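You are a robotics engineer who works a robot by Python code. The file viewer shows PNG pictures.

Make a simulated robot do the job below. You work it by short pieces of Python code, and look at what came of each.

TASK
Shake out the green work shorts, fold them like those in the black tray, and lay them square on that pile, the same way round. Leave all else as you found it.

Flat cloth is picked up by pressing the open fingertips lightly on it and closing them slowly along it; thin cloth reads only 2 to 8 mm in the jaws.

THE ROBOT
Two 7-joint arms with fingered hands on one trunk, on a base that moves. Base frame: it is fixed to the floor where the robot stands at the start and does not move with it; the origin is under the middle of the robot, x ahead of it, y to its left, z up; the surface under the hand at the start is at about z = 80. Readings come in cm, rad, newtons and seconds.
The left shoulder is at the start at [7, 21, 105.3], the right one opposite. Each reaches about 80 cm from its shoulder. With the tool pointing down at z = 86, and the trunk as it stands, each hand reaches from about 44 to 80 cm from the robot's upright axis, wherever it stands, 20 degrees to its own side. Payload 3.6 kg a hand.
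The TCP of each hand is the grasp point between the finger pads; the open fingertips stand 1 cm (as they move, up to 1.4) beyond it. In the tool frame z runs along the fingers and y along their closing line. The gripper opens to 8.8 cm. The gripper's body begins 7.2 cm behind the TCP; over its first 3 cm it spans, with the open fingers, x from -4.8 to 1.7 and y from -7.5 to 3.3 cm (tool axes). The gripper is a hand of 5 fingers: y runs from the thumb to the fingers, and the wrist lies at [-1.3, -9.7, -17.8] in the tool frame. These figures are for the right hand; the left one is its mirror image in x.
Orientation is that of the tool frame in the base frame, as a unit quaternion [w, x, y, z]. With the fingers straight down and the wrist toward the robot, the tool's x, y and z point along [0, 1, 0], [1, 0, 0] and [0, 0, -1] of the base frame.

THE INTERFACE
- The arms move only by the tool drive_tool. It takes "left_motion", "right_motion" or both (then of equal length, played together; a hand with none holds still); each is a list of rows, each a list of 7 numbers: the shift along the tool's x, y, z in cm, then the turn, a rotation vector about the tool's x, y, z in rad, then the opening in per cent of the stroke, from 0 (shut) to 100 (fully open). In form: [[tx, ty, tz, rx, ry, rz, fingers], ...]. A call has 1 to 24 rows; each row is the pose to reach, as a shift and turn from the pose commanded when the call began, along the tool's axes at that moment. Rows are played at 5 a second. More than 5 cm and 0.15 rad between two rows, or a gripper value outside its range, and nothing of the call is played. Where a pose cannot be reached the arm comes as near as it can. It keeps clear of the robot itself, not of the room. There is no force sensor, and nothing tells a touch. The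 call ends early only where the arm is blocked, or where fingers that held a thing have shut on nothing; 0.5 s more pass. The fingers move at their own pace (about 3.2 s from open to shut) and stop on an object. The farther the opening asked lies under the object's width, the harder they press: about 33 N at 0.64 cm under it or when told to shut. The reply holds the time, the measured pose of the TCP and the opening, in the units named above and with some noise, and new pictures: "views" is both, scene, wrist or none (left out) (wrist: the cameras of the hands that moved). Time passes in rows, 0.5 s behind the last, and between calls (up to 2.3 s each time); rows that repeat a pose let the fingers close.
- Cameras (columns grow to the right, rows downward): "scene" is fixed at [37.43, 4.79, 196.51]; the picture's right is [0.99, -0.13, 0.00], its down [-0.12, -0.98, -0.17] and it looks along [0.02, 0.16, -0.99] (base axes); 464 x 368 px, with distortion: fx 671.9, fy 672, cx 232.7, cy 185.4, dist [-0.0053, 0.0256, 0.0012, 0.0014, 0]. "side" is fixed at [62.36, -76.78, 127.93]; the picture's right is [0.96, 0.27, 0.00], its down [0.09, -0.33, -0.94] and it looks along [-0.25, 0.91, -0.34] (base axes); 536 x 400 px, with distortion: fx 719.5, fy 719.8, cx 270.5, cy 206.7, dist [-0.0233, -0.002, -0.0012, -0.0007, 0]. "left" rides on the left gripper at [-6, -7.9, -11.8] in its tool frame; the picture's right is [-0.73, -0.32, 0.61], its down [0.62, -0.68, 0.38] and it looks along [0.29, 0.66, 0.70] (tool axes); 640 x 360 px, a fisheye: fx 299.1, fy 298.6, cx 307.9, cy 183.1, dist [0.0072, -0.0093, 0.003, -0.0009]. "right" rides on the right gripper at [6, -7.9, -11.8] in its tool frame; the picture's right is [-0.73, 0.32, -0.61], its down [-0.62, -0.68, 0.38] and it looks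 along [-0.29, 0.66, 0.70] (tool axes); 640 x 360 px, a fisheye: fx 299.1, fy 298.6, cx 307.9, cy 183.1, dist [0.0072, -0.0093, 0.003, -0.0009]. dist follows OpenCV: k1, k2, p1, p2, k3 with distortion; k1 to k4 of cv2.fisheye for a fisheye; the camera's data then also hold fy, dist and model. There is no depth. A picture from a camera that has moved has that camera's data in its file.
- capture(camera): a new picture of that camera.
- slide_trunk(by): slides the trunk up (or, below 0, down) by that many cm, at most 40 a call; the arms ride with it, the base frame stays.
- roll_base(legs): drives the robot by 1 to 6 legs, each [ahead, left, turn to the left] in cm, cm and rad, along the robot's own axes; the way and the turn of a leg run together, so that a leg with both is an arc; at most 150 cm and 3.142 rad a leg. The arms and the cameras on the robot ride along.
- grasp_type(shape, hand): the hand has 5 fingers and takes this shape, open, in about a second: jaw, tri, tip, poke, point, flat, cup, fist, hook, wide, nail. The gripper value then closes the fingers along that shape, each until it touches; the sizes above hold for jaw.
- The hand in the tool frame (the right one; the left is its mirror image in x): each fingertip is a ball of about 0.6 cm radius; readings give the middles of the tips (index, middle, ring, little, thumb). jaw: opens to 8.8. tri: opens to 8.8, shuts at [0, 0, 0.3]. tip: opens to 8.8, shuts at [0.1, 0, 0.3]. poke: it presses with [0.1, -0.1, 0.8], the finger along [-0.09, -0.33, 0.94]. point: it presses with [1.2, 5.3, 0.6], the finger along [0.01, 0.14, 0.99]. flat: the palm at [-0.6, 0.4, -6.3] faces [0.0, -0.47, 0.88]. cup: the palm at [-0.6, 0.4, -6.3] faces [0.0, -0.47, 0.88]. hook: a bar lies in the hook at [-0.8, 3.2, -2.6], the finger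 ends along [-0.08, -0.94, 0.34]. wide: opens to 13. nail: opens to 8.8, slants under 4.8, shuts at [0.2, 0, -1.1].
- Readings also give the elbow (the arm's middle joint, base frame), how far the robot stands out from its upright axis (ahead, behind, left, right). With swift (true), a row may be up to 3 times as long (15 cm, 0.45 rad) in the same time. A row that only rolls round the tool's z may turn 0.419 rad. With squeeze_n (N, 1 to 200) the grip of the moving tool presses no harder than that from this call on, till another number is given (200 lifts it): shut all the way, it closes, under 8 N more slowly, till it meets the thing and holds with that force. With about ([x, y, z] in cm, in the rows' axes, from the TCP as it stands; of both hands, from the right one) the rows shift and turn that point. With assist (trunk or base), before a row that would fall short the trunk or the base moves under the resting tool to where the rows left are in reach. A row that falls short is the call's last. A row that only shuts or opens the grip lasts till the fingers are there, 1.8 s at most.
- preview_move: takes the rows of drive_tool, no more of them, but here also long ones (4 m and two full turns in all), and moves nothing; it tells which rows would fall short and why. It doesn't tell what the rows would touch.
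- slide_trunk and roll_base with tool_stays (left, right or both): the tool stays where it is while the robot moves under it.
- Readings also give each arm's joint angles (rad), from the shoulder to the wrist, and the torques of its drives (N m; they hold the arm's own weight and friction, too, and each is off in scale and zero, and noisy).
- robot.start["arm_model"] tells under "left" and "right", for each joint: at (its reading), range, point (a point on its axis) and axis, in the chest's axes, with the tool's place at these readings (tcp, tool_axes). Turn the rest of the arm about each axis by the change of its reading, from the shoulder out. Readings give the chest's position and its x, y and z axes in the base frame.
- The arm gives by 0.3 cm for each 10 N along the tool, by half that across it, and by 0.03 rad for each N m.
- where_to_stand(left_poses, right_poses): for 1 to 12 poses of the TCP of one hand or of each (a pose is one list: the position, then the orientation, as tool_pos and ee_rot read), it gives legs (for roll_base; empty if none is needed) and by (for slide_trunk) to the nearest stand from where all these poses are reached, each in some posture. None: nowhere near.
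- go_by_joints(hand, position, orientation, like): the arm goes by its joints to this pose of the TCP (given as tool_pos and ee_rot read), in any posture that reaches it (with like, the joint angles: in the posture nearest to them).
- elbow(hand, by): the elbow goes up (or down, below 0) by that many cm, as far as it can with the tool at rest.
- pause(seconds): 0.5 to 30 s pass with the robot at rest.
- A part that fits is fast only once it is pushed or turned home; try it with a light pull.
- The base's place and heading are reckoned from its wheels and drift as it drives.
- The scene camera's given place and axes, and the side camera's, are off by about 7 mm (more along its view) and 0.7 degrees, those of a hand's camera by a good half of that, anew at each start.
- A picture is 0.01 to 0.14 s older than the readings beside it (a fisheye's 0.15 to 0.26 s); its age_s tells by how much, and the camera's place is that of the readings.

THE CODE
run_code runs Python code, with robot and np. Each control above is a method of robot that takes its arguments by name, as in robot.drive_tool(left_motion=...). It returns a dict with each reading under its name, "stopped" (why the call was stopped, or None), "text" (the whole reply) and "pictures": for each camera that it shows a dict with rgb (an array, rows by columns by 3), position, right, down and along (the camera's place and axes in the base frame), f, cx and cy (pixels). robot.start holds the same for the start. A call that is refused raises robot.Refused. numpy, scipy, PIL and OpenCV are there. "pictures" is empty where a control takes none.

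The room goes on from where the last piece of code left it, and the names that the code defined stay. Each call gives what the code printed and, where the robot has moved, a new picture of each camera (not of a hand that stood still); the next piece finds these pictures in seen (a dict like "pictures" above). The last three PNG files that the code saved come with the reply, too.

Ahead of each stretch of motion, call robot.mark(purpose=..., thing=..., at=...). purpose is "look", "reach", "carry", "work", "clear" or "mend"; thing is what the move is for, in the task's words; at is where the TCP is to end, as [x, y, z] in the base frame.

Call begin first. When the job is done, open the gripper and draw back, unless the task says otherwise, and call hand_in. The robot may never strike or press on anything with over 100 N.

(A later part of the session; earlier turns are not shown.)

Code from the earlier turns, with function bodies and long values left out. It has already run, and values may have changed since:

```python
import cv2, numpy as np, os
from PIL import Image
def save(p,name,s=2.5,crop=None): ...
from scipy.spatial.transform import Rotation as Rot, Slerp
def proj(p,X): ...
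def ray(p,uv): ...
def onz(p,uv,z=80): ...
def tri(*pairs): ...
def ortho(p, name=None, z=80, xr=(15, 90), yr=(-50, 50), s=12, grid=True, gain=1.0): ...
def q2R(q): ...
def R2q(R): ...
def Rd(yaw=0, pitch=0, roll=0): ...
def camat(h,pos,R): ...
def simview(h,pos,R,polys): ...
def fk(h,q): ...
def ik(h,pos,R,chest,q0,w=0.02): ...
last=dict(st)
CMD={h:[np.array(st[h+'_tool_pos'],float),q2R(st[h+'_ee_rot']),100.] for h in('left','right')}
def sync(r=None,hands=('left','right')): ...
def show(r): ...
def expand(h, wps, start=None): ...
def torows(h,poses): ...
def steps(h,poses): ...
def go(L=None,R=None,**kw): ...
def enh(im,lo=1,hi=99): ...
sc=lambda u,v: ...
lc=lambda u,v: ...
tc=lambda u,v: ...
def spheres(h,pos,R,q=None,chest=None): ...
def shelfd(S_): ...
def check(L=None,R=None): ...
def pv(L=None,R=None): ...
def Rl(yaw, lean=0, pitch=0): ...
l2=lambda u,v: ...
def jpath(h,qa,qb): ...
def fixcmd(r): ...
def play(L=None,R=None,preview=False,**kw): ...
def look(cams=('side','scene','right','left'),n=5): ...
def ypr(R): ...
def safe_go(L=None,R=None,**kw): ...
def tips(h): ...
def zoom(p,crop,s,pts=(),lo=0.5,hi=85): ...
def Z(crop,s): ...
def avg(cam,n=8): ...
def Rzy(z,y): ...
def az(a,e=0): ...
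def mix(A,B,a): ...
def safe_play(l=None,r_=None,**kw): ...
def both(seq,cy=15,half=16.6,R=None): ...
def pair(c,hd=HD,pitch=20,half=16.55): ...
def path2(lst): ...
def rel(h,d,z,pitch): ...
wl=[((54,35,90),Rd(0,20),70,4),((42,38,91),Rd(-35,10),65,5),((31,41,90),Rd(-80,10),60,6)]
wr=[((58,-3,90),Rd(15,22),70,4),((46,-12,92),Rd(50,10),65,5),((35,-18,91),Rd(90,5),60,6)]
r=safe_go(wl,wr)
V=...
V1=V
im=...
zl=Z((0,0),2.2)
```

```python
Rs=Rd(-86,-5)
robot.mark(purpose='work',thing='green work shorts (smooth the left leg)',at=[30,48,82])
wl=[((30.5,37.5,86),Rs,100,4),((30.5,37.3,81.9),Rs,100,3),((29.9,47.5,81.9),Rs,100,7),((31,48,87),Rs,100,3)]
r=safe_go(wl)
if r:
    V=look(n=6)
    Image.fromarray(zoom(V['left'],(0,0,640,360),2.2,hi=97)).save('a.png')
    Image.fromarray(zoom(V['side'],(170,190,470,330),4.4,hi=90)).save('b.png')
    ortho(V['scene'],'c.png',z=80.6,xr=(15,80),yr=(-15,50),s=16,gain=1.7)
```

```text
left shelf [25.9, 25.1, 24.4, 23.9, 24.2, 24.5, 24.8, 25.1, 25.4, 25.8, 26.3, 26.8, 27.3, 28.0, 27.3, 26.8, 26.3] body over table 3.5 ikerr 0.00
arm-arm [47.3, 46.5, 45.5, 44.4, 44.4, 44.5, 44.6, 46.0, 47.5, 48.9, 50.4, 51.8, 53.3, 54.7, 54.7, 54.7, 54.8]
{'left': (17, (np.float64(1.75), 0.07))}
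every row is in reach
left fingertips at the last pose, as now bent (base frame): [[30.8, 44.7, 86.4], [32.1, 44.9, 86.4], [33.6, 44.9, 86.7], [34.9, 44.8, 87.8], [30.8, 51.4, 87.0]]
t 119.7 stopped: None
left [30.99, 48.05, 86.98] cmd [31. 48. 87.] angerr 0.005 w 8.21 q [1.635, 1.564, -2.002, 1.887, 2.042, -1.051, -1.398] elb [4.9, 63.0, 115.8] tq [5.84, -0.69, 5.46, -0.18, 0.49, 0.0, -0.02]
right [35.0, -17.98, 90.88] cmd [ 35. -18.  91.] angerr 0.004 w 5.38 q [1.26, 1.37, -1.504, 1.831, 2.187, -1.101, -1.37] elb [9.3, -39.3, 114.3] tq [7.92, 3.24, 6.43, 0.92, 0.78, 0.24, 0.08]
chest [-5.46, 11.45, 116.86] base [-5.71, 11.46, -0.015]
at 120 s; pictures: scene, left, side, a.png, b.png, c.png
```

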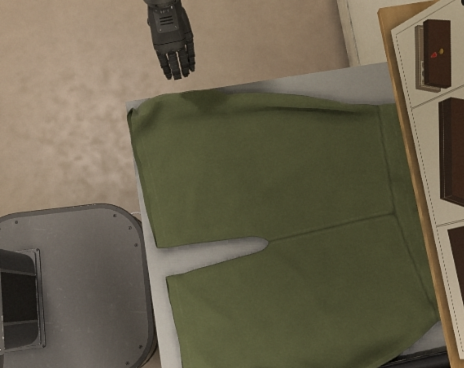

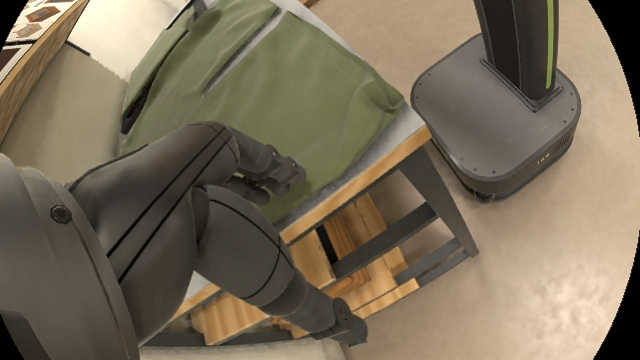

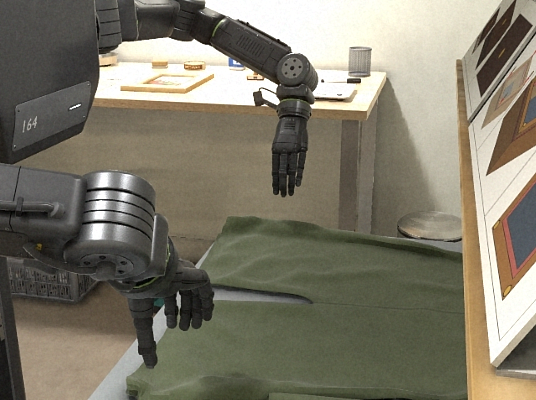

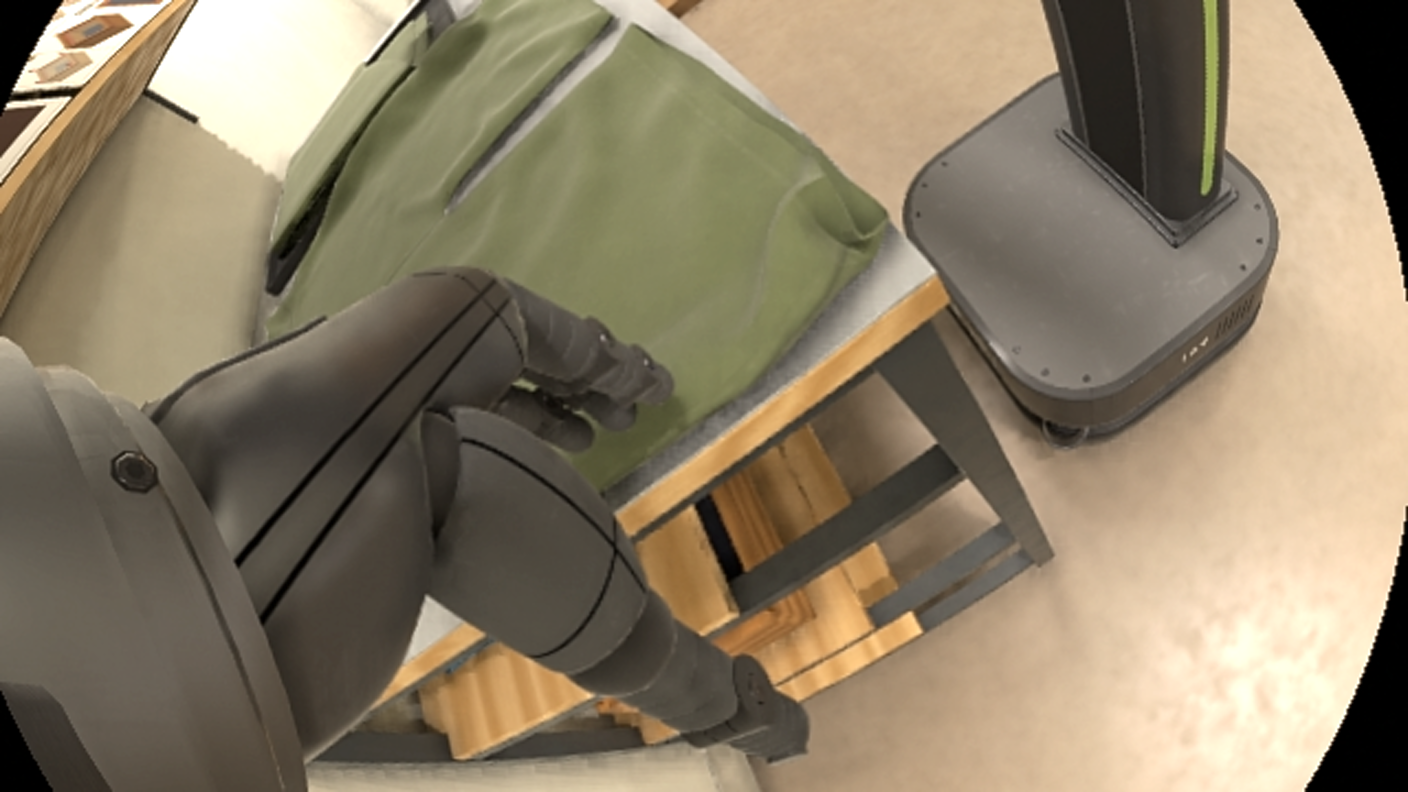

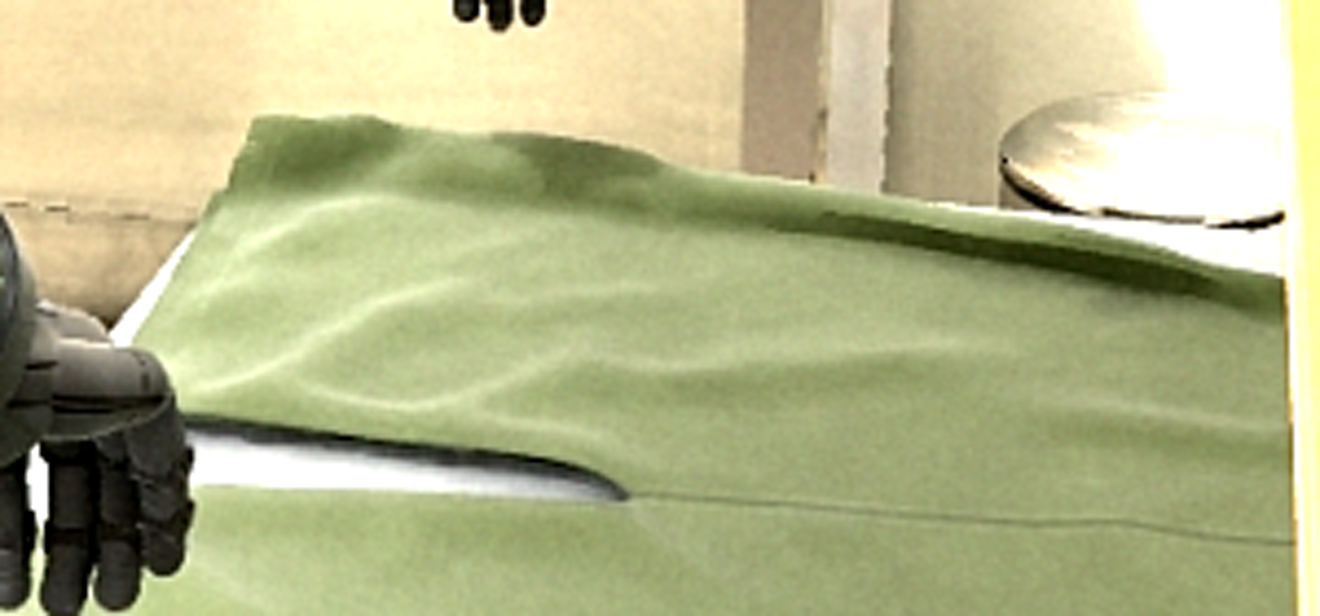

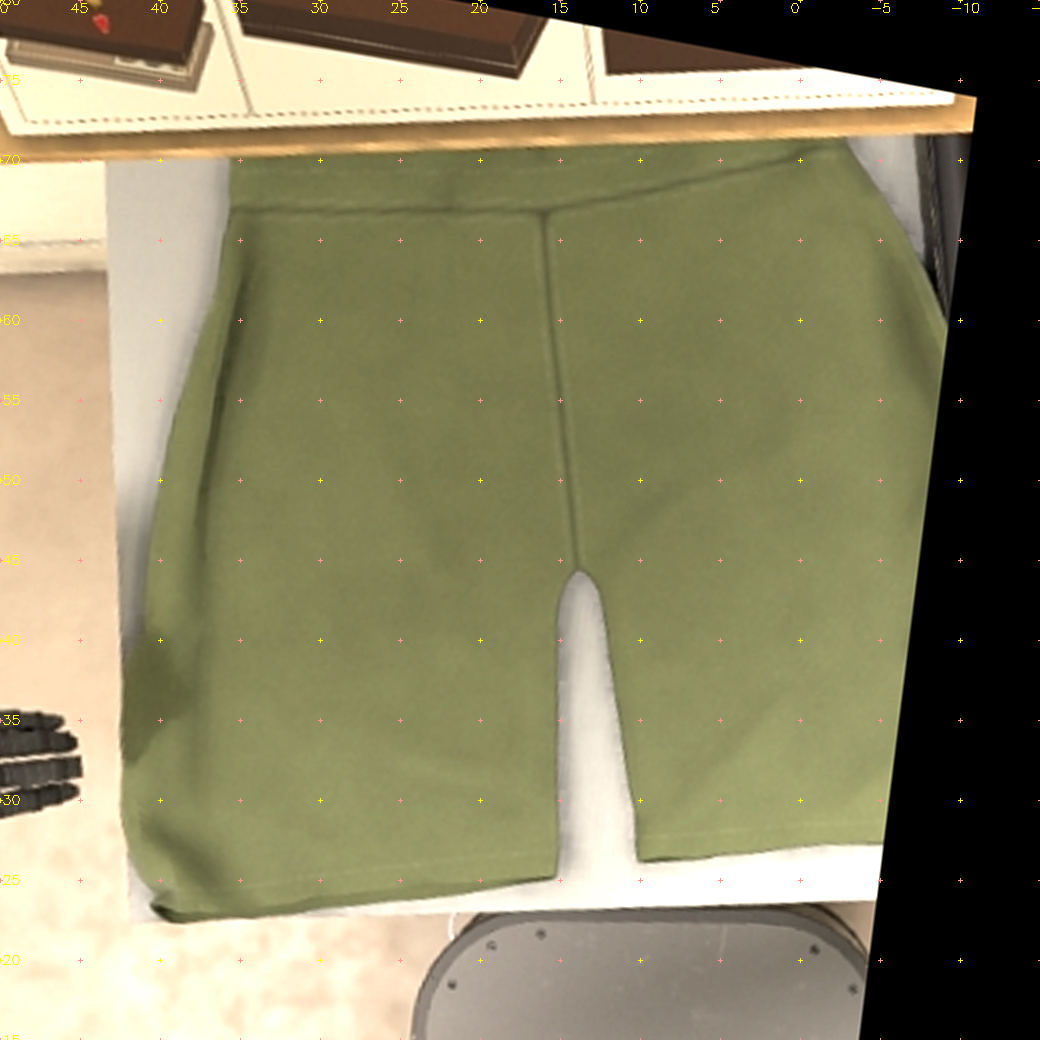

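```python
Va=V1['left'];Vb=V['left']
print('leg foot',tri((Va,zl(1158,738)),(Vb,zl(1053,558))),onz(Vb,zl(1053,558),0))
Image.fromarray(zoom(Vb,(170,100,600,360),3.2,hi=97)).save('a.png')
Image.fromarray(zoom(V1['right'],(0,0,260,360),3,hi=97)).save('b.png')
print('chassis',[onz(V['scene'],p,z).round(1) for z in(25,32) for p in[(140,230),(155,330),(60,205)]])
```

```text
leg foot (array([24.53, 41.55,  2.04]), [0.17, 0.17]) [24.36299018 41.32720151  0.        ]
chassis [array([15.6, 25.3, 25. ]), array([16.7, -0.1, 25. ]), array([-4.3, 34.3, 25. ]), array([16.5, 24.4, 32. ]), array([17.6,  0.1, 32. ]), array([-2.6, 33.1, 32. ])]
at 120 s; pictures: a.png, b.png
```

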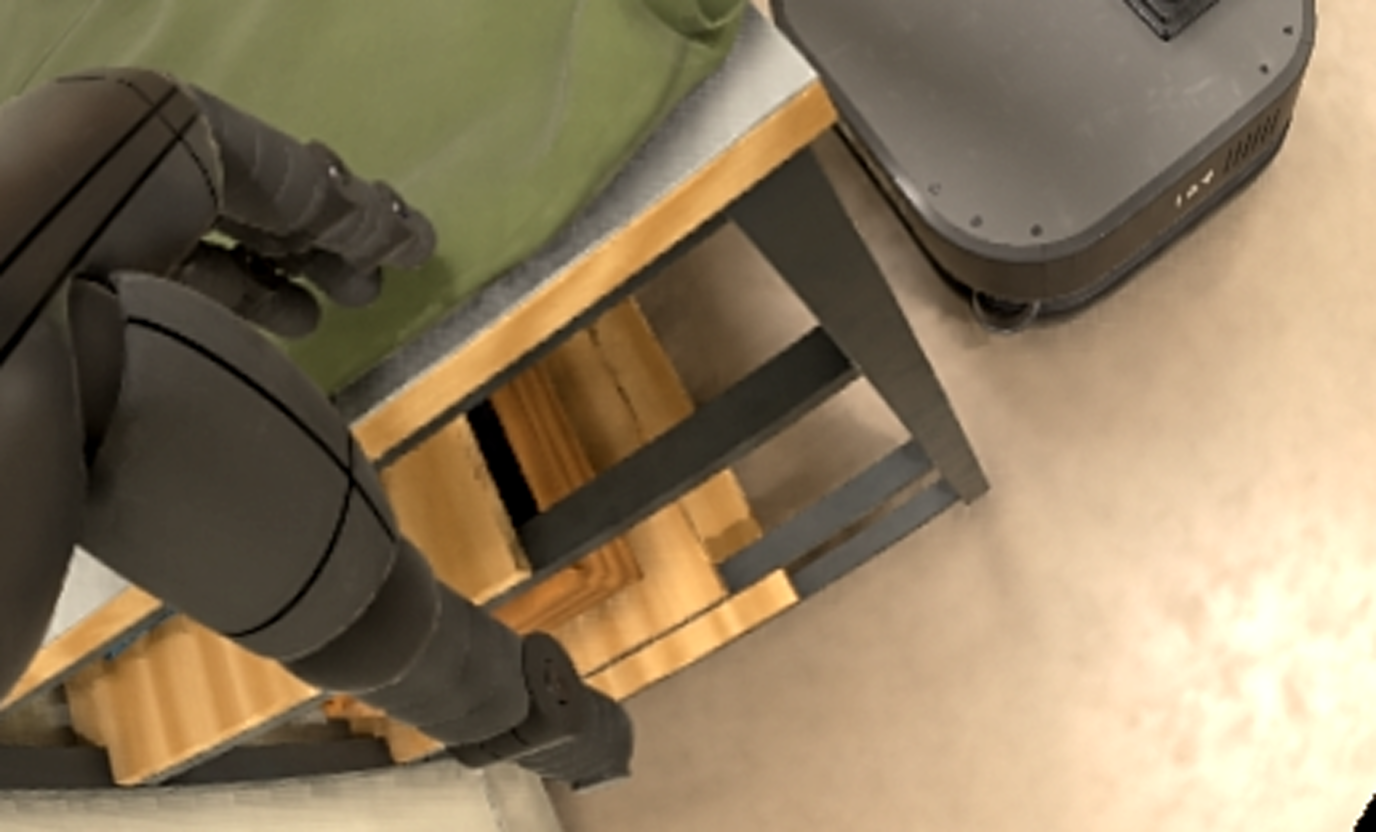

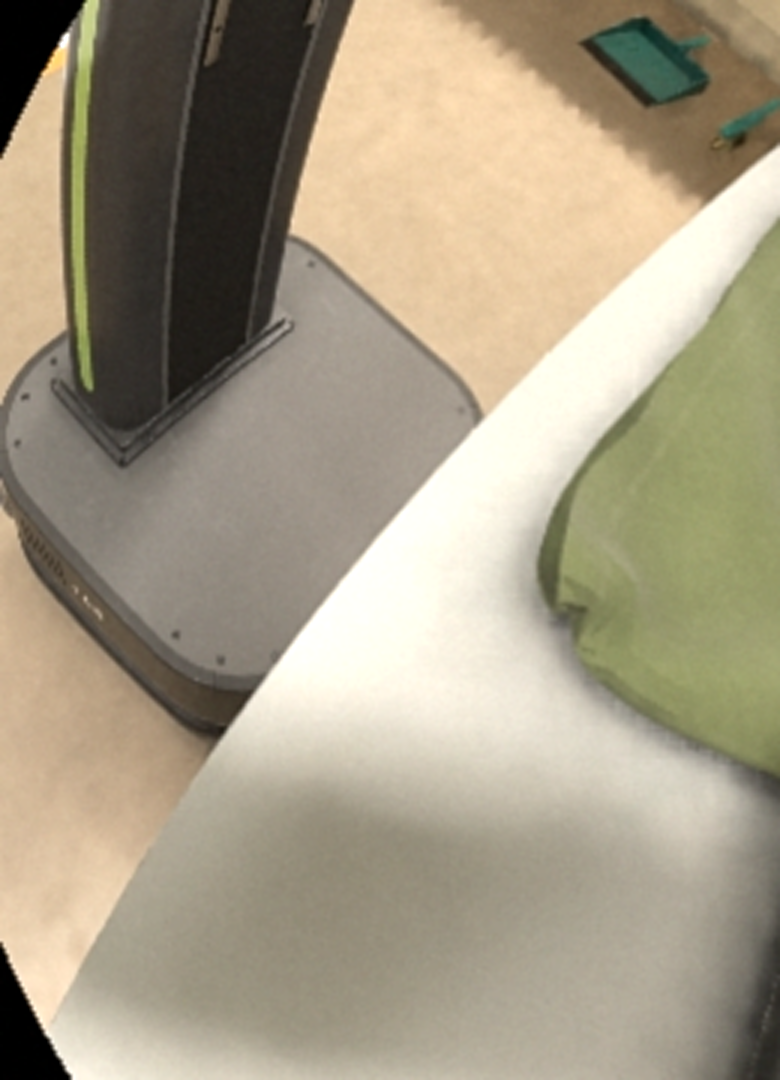

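```python
def Rz(d): return Rot.from_euler('z',d,degrees=True).as_matrix()
def ikb(h,p,R,base,zc,q0,w=0.03):
    Rb=Rz(base[2]); ch=np.array([base[0]+0.4,base[1],zc])
    return ik(h,Rb.T@(np.array(p)-ch),Rb.T@R,np.zeros(3),q0,w)
def wristd(h,p,R,base,zc):
    Rb=Rz(base[2]); sh=np.array([base[0]+0.4,base[1],zc])+Rb@np.array([6.76,21 if h=='left' else -21,0])
    m=1 if h=='right' else -1
    return np.linalg.norm(np.array(p)+R@np.array([-1.3*m,-9.7,-17.8])-sh)
print('max wrist reach',max(np.linalg.norm(fk('right',[1,0.5,0,q4,0,0,0])[2][5]-np.array([6.76,-21.16,0])) for q4 in np.linspace(0.04,0.6,20)))
for base,zc in [((-5.7,11.5,0),117),((-5.7,11.5,0),108),((-1,6,0),110),((-3,6,-15),110),((-3,8,-20),110),((-3,18,15),110)]:
    print(base,zc,'Lfar',[round(wristd('left',p,R,base,zc),1) for p,R in[((70.5,-1,81),Rl(-65,30)),((69,16,94),Rl(-80,55)),((67.5,33.5,83),Rl(-90,35))]],
      'Rnear',[round(wristd('right',p,R,base,zc),1) for p,R in[((32,-13,81),Rd(90)),((29,12,100),Rd(90)),((26,39,83),Rd(90))]],
      'Rfar',[round(wristd('right',p,R,base,zc),1) for p,R in[((70.5,-1,81),Rl(90,30)),((69,16,94),Rl(90,55)),((67.5,33.5,83),Rl(80,35))]],
      'Lnear',[round(wristd('left',p,R,base,zc),1) for p,R in[((32,-13,81),Rd(-85)),((29,12,100),Rd(-85)),((26,39,83),Rd(-85))]])
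```

```text
max wrist reach 60.086298589078034
(-5.7, 11.5, 0) 117 Lfar [np.float64(66.2), np.float64(54.7), np.float64(60.8)] Rnear [np.float64(39.0), np.float64(31.2), np.float64(49.4)] Rfar [np.float64(64.4), np.float64(57.2), np.float64(67.6)] Lnear [np.float64(50.7), np.float64(30.0), np.float64(33.9)]
(-5.7, 11.5, 0) 108 Lfar [np.float64(63.8), np.float64(53.3), np.float64(58.7)] Rnear [np.float64(35.7), np.float64(32.7), np.float64(47.2)] Rfar [np.float64(62.2), np.float64(56.0), np.float64(65.6)] Lnear [np.float64(48.2), np.float64(31.5), np.float64(30.7)]
(-1, 6, 0) 110 Lfar [np.float64(58.1), np.float64(48.4), np.float64(55.9)] Rnear [np.float64(30.4), np.float64(30.7), np.float64(49.9)] Rfar [np.float64(58.2), np.float64(53.6), np.float64(65.1)] Lnear [np.float64(41.6), np.float64(25.1), np.float64(31.2)]
(-3, 6, -15) 110 Lfar [np.float64(54.4), np.float64(45.3), np.float64(53.7)] Rnear [np.float64(37.2), np.float64(37.5), np.float64(54.5)] Rfar [np.float64(65.7), np.float64(61.1), np.float64(71.8)] Lnear [np.float64(37.8), np.float64(21.7), np.float64(31.1)]
(-3, 8, -20) 110 Lfar [np.float64(53.2), np.float64(43.7), np.float64(52.0)] Rnear [np.float64(39.4), np.float64(38.3), np.float64(53.9)] Rfar [np.float64(67.5), np.float64(62.2), np.float64(72.3)] Lnear [np.float64(37.5), np.float64(20.4), np.float64(29.5)]
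(-3, 18, 15) 110 Lfar [np.float64(70.0), np.float64(57.8), np.float64(61.1)] Rnear [np.float64(34.5), np.float64(22.5), np.float64(36.0)] Rfar [np.float64(55.8), np.float64(46.5), np.float64(54.9)] Lnear [np.float64(56.1), np.float64(36.8), np.float64(30.7)]
at 120 s; pictures: none, as the robot has not moved
```

```python
def base_to(x,y,hd,**kw):
    bx,by,bh=last['robot x, y, heading']; d=Rz(-np.degrees(bh))[:2,:2]@np.array([x-bx,y-by]); dth=np.radians(hd)-bh
    # an arc: the way runs along the turning axes, so aim along the mean heading
    d=Rz(-np.degrees(dth)/2)[:2,:2]@d*(1 if abs(dth)<1e-3 else (dth/2)/np.sin(dth/2))
    r=robot.roll_base(legs=[[float(d[0]),float(d[1]),float(dth)]],**kw); last.update(r); sync(); show(r); return r
def check(L=None,R=None,verbose=True):
    ch=np.array(last['chest position']); A=np.array(last['chest axes']).T; SS={}
    for h,ps in(('left',L),('right',R)):
        q=np.array(last[h+'_joint angles']); out=[]; SS[h]=[]
        for p,Rr,g in (ps or [CMD[h]]):
            q,e=ik(h,A.T@(p-ch),A.T@Rr,np.zeros(3),q,w=0.05); s=spheres(h,p,Rr); pts=fk(h,q)[2]@A.T+ch
            for a in (0.25,0.5,0.75): s.append((pts[3]*(1-a)+pts[5]*a,4.5))
            s.append((pts[3],6.5)); s.append(((pts[3]+pts[1])/2,5.5)); SS[h].append(s)
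            out.append((shelfd(s),min(c[2]-r for c,r in s[:8])-80,e))
        if ps: o=np.array(out); print(h,'shelf min %.1f at row %d'%(o[:,0].min(),o[:,0].argmin()+1),'body over table %.1f'%o[:,1].min(),'ikerr %.2f'%o[:,2].max())
    n=max(len(v) for v in SS.values())
    print('arm-arm',[round(float(min(np.linalg.norm(c-d)-r-s for c,r in SS['left'][min(i,len(SS['left'])-1)] for d,s in SS['right'][min(i,len(SS['right'])-1)]))) for i in range(n)])
robot.mark(purpose='reach',thing='green work shorts (stand for the lengthwise fold)',at=[42,33,87])
r=base_to(-3,6.5,-15)
V=look(n=5); tp=np.r_[tips('left'),tips('right')]
Image.fromarray(zoom(V['scene'],(120,60,340,220),5,tp,hi=97)).save('a.png')
Image.fromarray(zoom(V['right'],(0,0,640,360),2,tp,hi=97)).save('b.png')
```

```text
t 121.6 stopped: None
left [41.39, 33.25, 86.97] cmd [41.39 33.25 86.97] angerr 0.000 w 8.21 q [1.635, 1.564, -2.002, 1.887, 2.044, -1.051, -1.398] elb [19.7, 54.0, 115.8] tq [5.11, -0.74, 5.29, 0.24, 0.45, 0.09, -0.05]
right [29.37, -31.8, 90.9] cmd [ 29.37 -31.8   90.9 ] angerr 0.000 w 5.38 q [1.26, 1.372, -1.504, 1.831, 2.187, -1.101, -1.37] elb [-0.7, -46.3, 114.3] tq [7.98, 2.61, 6.73, -0.22, 0.76, 0.22, 0.09]
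chest [-2.79, 6.53, 116.86] base [-3.06, 6.64, -0.252]
at 122 s; pictures: scene, right, left, side, a.png, b.png
```

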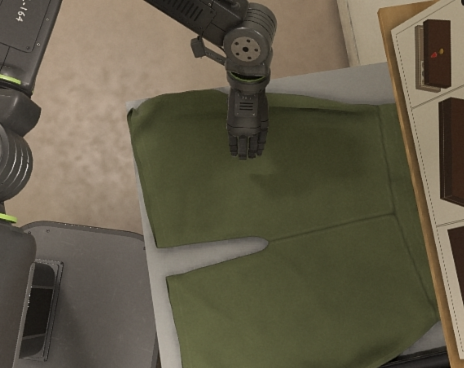

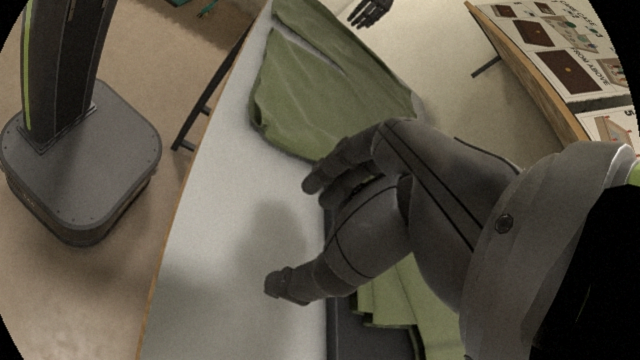

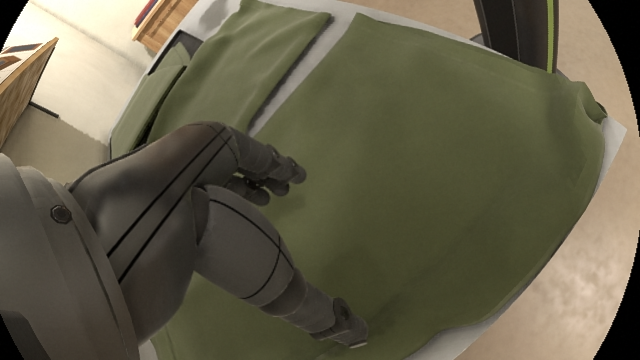

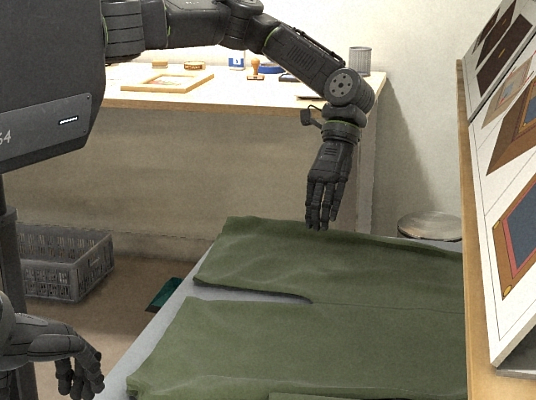

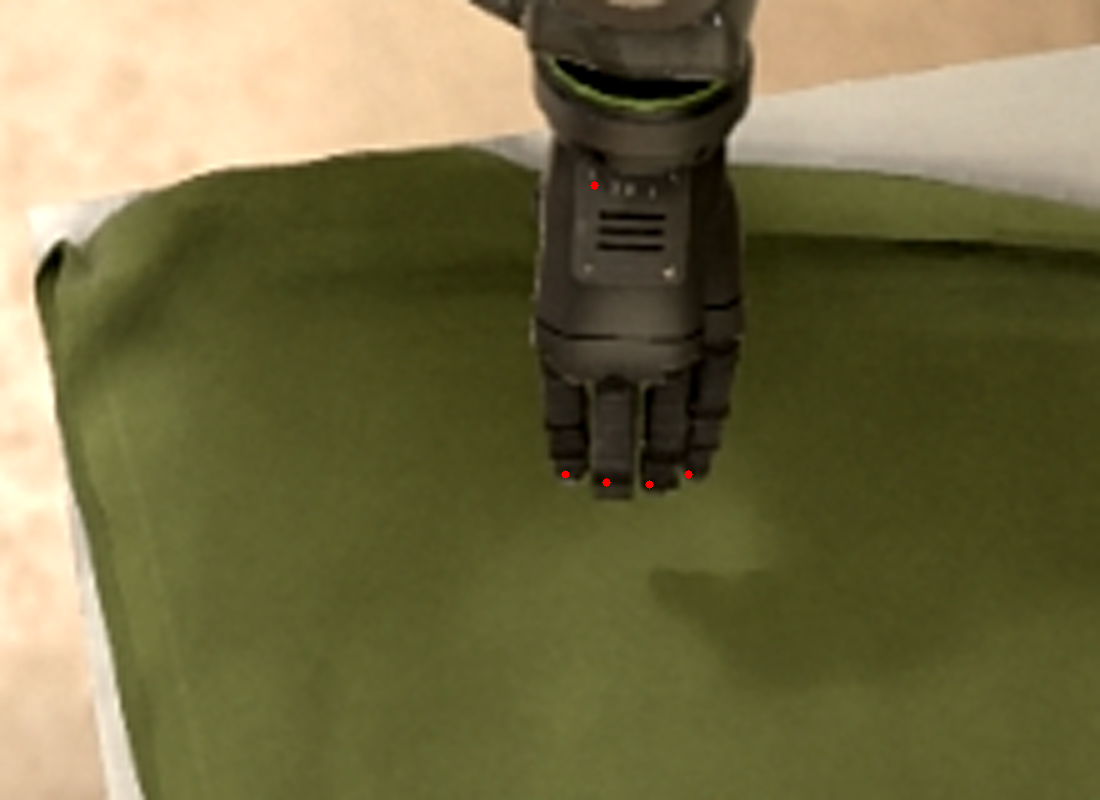

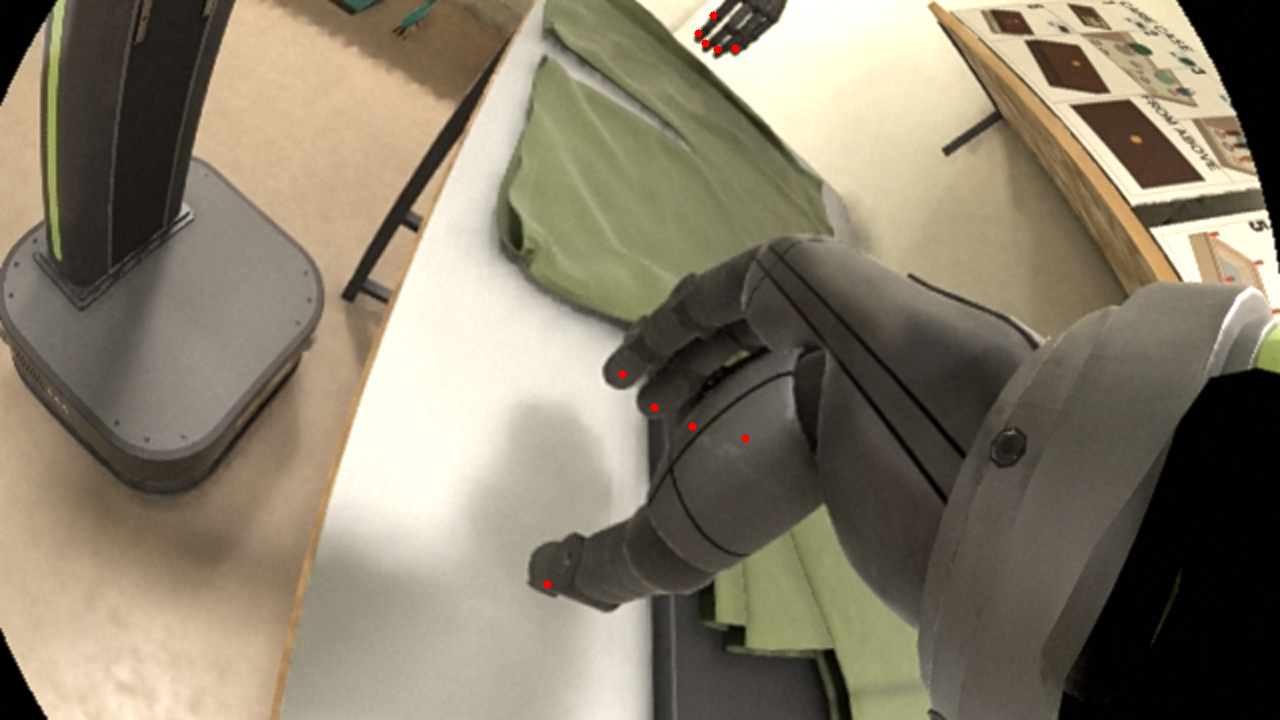

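```python
print(last['right_fingertips'])
Rs=Rd(-92,-5)
robot.mark(purpose='work',thing='green work shorts (smooth the left hip)',at=[53,46,82])
wl=[((50.5,37.3,86),Rs,100,4),((51,37.5,81.9),Rs,100,3),((52.3,46,81.9),Rs,100,6),((52,44,87),Rd(-88,0),90,3)]
wr=[((31.5,-15,86),Rd(94,0),50,16)]
r=safe_go(wl,wr)
if r:
    V=look(n=5); tp=np.r_[tips('left'),tips('right')]
    Image.fromarray(zoom(V['right'],(0,0,640,360),2.2,tp,hi=97)).save('a.png')
    ortho(V['right'],'b.png',z=80.6,xr=(20,50),yr=(-25,15),s=22,gain=1.5)
    ortho(V['scene'],'c.png',z=80.6,xr=(15,80),yr=(-15,50),s=16,gain=1.7)
```

```text
[[0.44, 3.32, 0.27], [-0.97, 3.17, 0.32], [-2.29, 3.32, 0.03], [-3.54, 3.36, -1.07], [-0.02, -3.29, 0.3]]
left shelf min 4.4 at row 4 body over table 3.5 ikerr 0.00
right shelf min 23.6 at row 16 body over table 8.0 ikerr 0.00
arm-arm [55, 56, 56, 57, 56, 55, 54, 54, 55, 54, 53, 52, 51, 51, 51, 50]
{'left': (16, (np.float64(2.5), 0.037)), 'right': (16, (np.float64(1.1), 0.021))}
every row is in reach
left fingertips at the last pose, as now bent (base frame): [[51.7, 39.1, 86.7], [53.1, 39.1, 86.6], [54.5, 39.0, 87.0], [55.8, 39.3, 88.6], [51.9, 48.9, 86.9]]
right fingertips at the last pose, as now bent (base frame): [[30.8, -11.8, 85.7], [32.3, -11.8, 85.7], [33.6, -11.6, 86.0], [34.8, -11.4, 87.1], [31.7, -18.3, 85.7]]
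t 126.1 stopped: None
left [52.04, 44.0, 86.99] cmd [52. 44. 87.] angerr 0.007 w 7.83 q [1.487, 1.351, -1.899, 1.133, 2.426, -1.25, -1.775] elb [25.5, 51.1, 115.2] tq [7.72, 2.09, 4.82, -1.13, 0.47, -0.14, 0.06]
right [31.57, -15.08, 85.98] cmd [ 31.5 -15.   86. ] angerr 0.006 w 4.49 q [1.244, 0.944, -1.595, 1.96, 1.843, -0.997, -1.068] elb [11.2, -42.9, 110.3] tq [10.05, 2.41, 6.84, 1.15, 0.75, 0.26, 0.05]
chest [-2.68, 6.56, 116.87] base [-3.06, 6.64, -0.252]
at 126 s; pictures: scene, right, left, side, a.png, b.png, c.png
```

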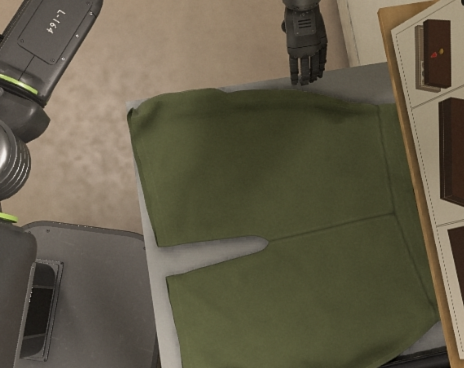

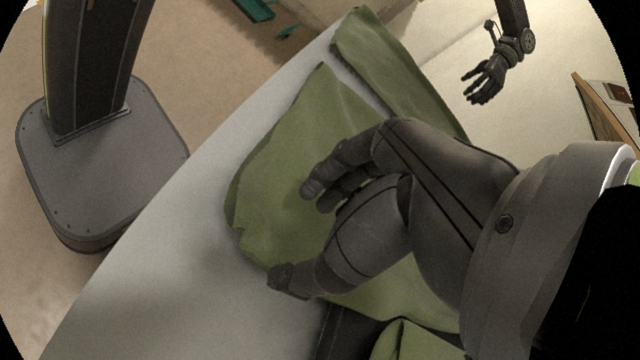

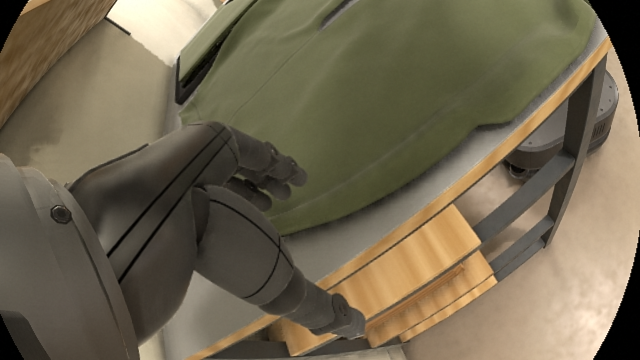

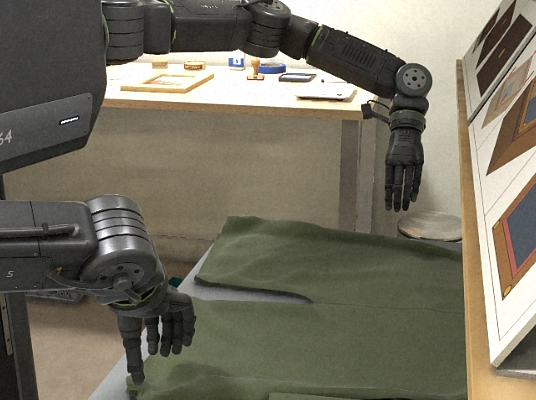

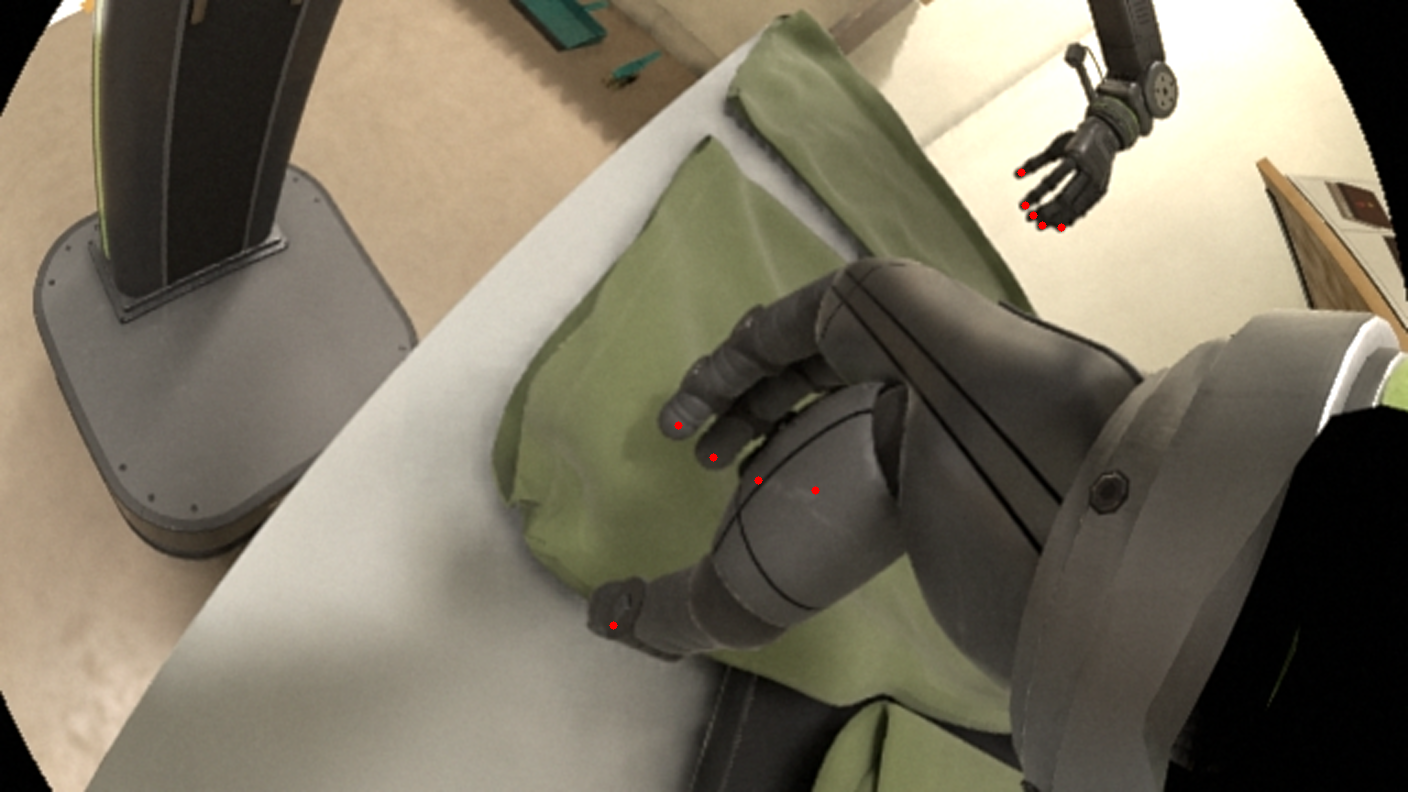

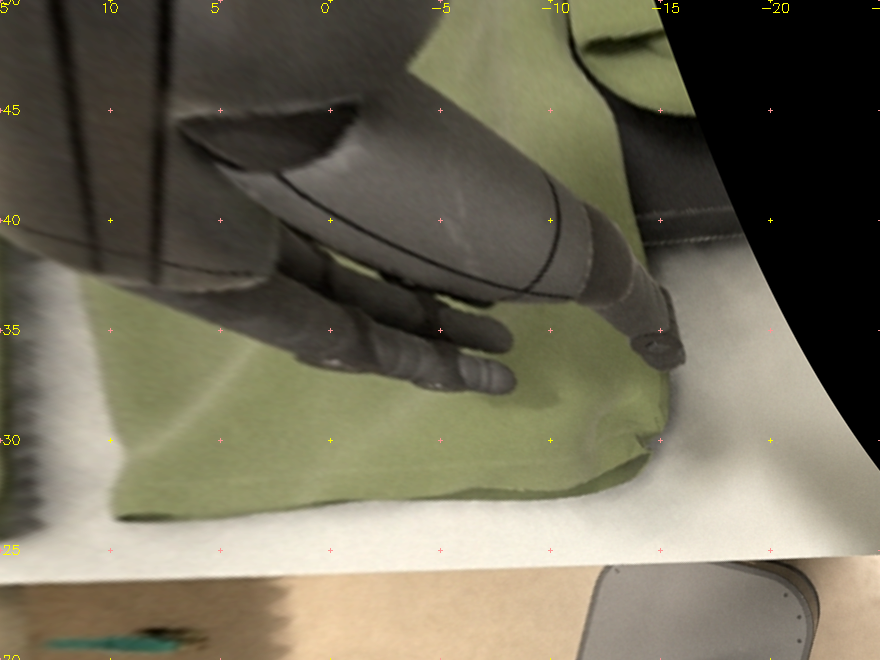

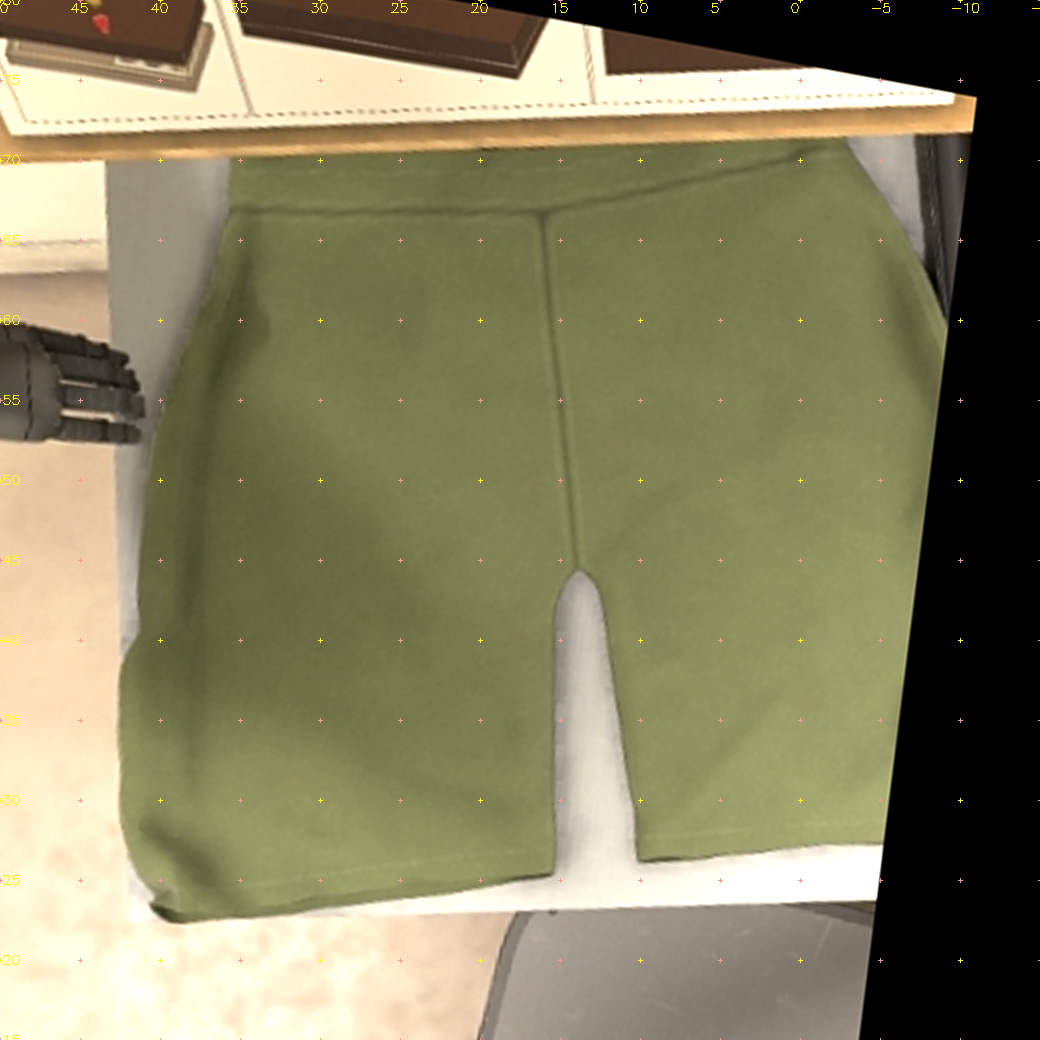

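```python
robot.mark(purpose='reach',thing='green work shorts (right waist corner)',at=[70.6,-1.8,81.2])
Lf=Rl(-76,27)
wl=[((56,32,88),Rl(-84,22),70,4),((64,14,88),Rl(-78,34),55,6),((70.2,-1.3,85),Lf,45,6)]
r=safe_go(wl)
if r:
    V=look(('left','scene'),n=6); tp=np.r_[tips('left'),tips('right')]
    Image.fromarray(zoom(V['left'],(0,0,640,360),2.2,tp,hi=97)).save('a.png')
    ortho(V['left'],'b.png',z=80.6,xr=(55,85),yr=(-15,15),s=28,gain=2)
    print(tp.round(2))
```

```text
left shelf min 2.8 at row 14 body over table 7.1 ikerr 0.00
arm-arm [48, 46, 43, 41, 39, 37, 35, 34, 33, 31, 30, 29, 27, 26, 25, 25]
{'left': (16, (np.float64(3.28), 0.098))}
every row is in reach
left fingertips at the last pose, as now bent (base frame): [[70.9, -5.9, 85.0], [72.1, -5.6, 85.7], [73.2, -5.3, 86.6], [73.6, -4.9, 88.5], [69.3, 3.1, 84.4]]
t 130.2 stopped: None
left [70.29, -1.5, 84.99] cmd [70.2 -1.3 85. ] angerr 0.004 w 3.99 q [1.356, 0.353, -1.772, 0.853, 1.799, -0.368, -0.869] elb [39.1, 25.4, 110.2] tq [15.69, 1.14, 4.5, -0.05, 0.03, 0.62, -0.01]
right [31.51, -15.19, 85.97] cmd [ 31.5 -15.   86. ] angerr 0.004 w 4.49 q [1.262, 0.946, -1.623, 1.963, 1.848, -0.981, -1.072] elb [11.3, -42.9, 110.7] tq [10.28, 2.0, 6.69, 1.73, 0.66, 0.36, 0.09]
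chest [-2.61, 6.36, 117.03] base [-3.06, 6.64, -0.252]
[[ 70.48  -4.14  84.8 ]
 [ 71.74  -3.67  85.39]
 [ 72.89  -3.49  86.29]
 [ 73.55  -3.28  87.77]
 [ 69.85   0.94  84.56]
 [ 30.86 -12.42  85.68]
 [ 32.23 -12.32  85.6 ]
 [ 33.61 -12.08  85.92]
 [ 34.78 -11.9   86.96]
 [ 31.76 -18.01  85.74]]
at 130 s; pictures: scene, left, side, a.png, b.png
```

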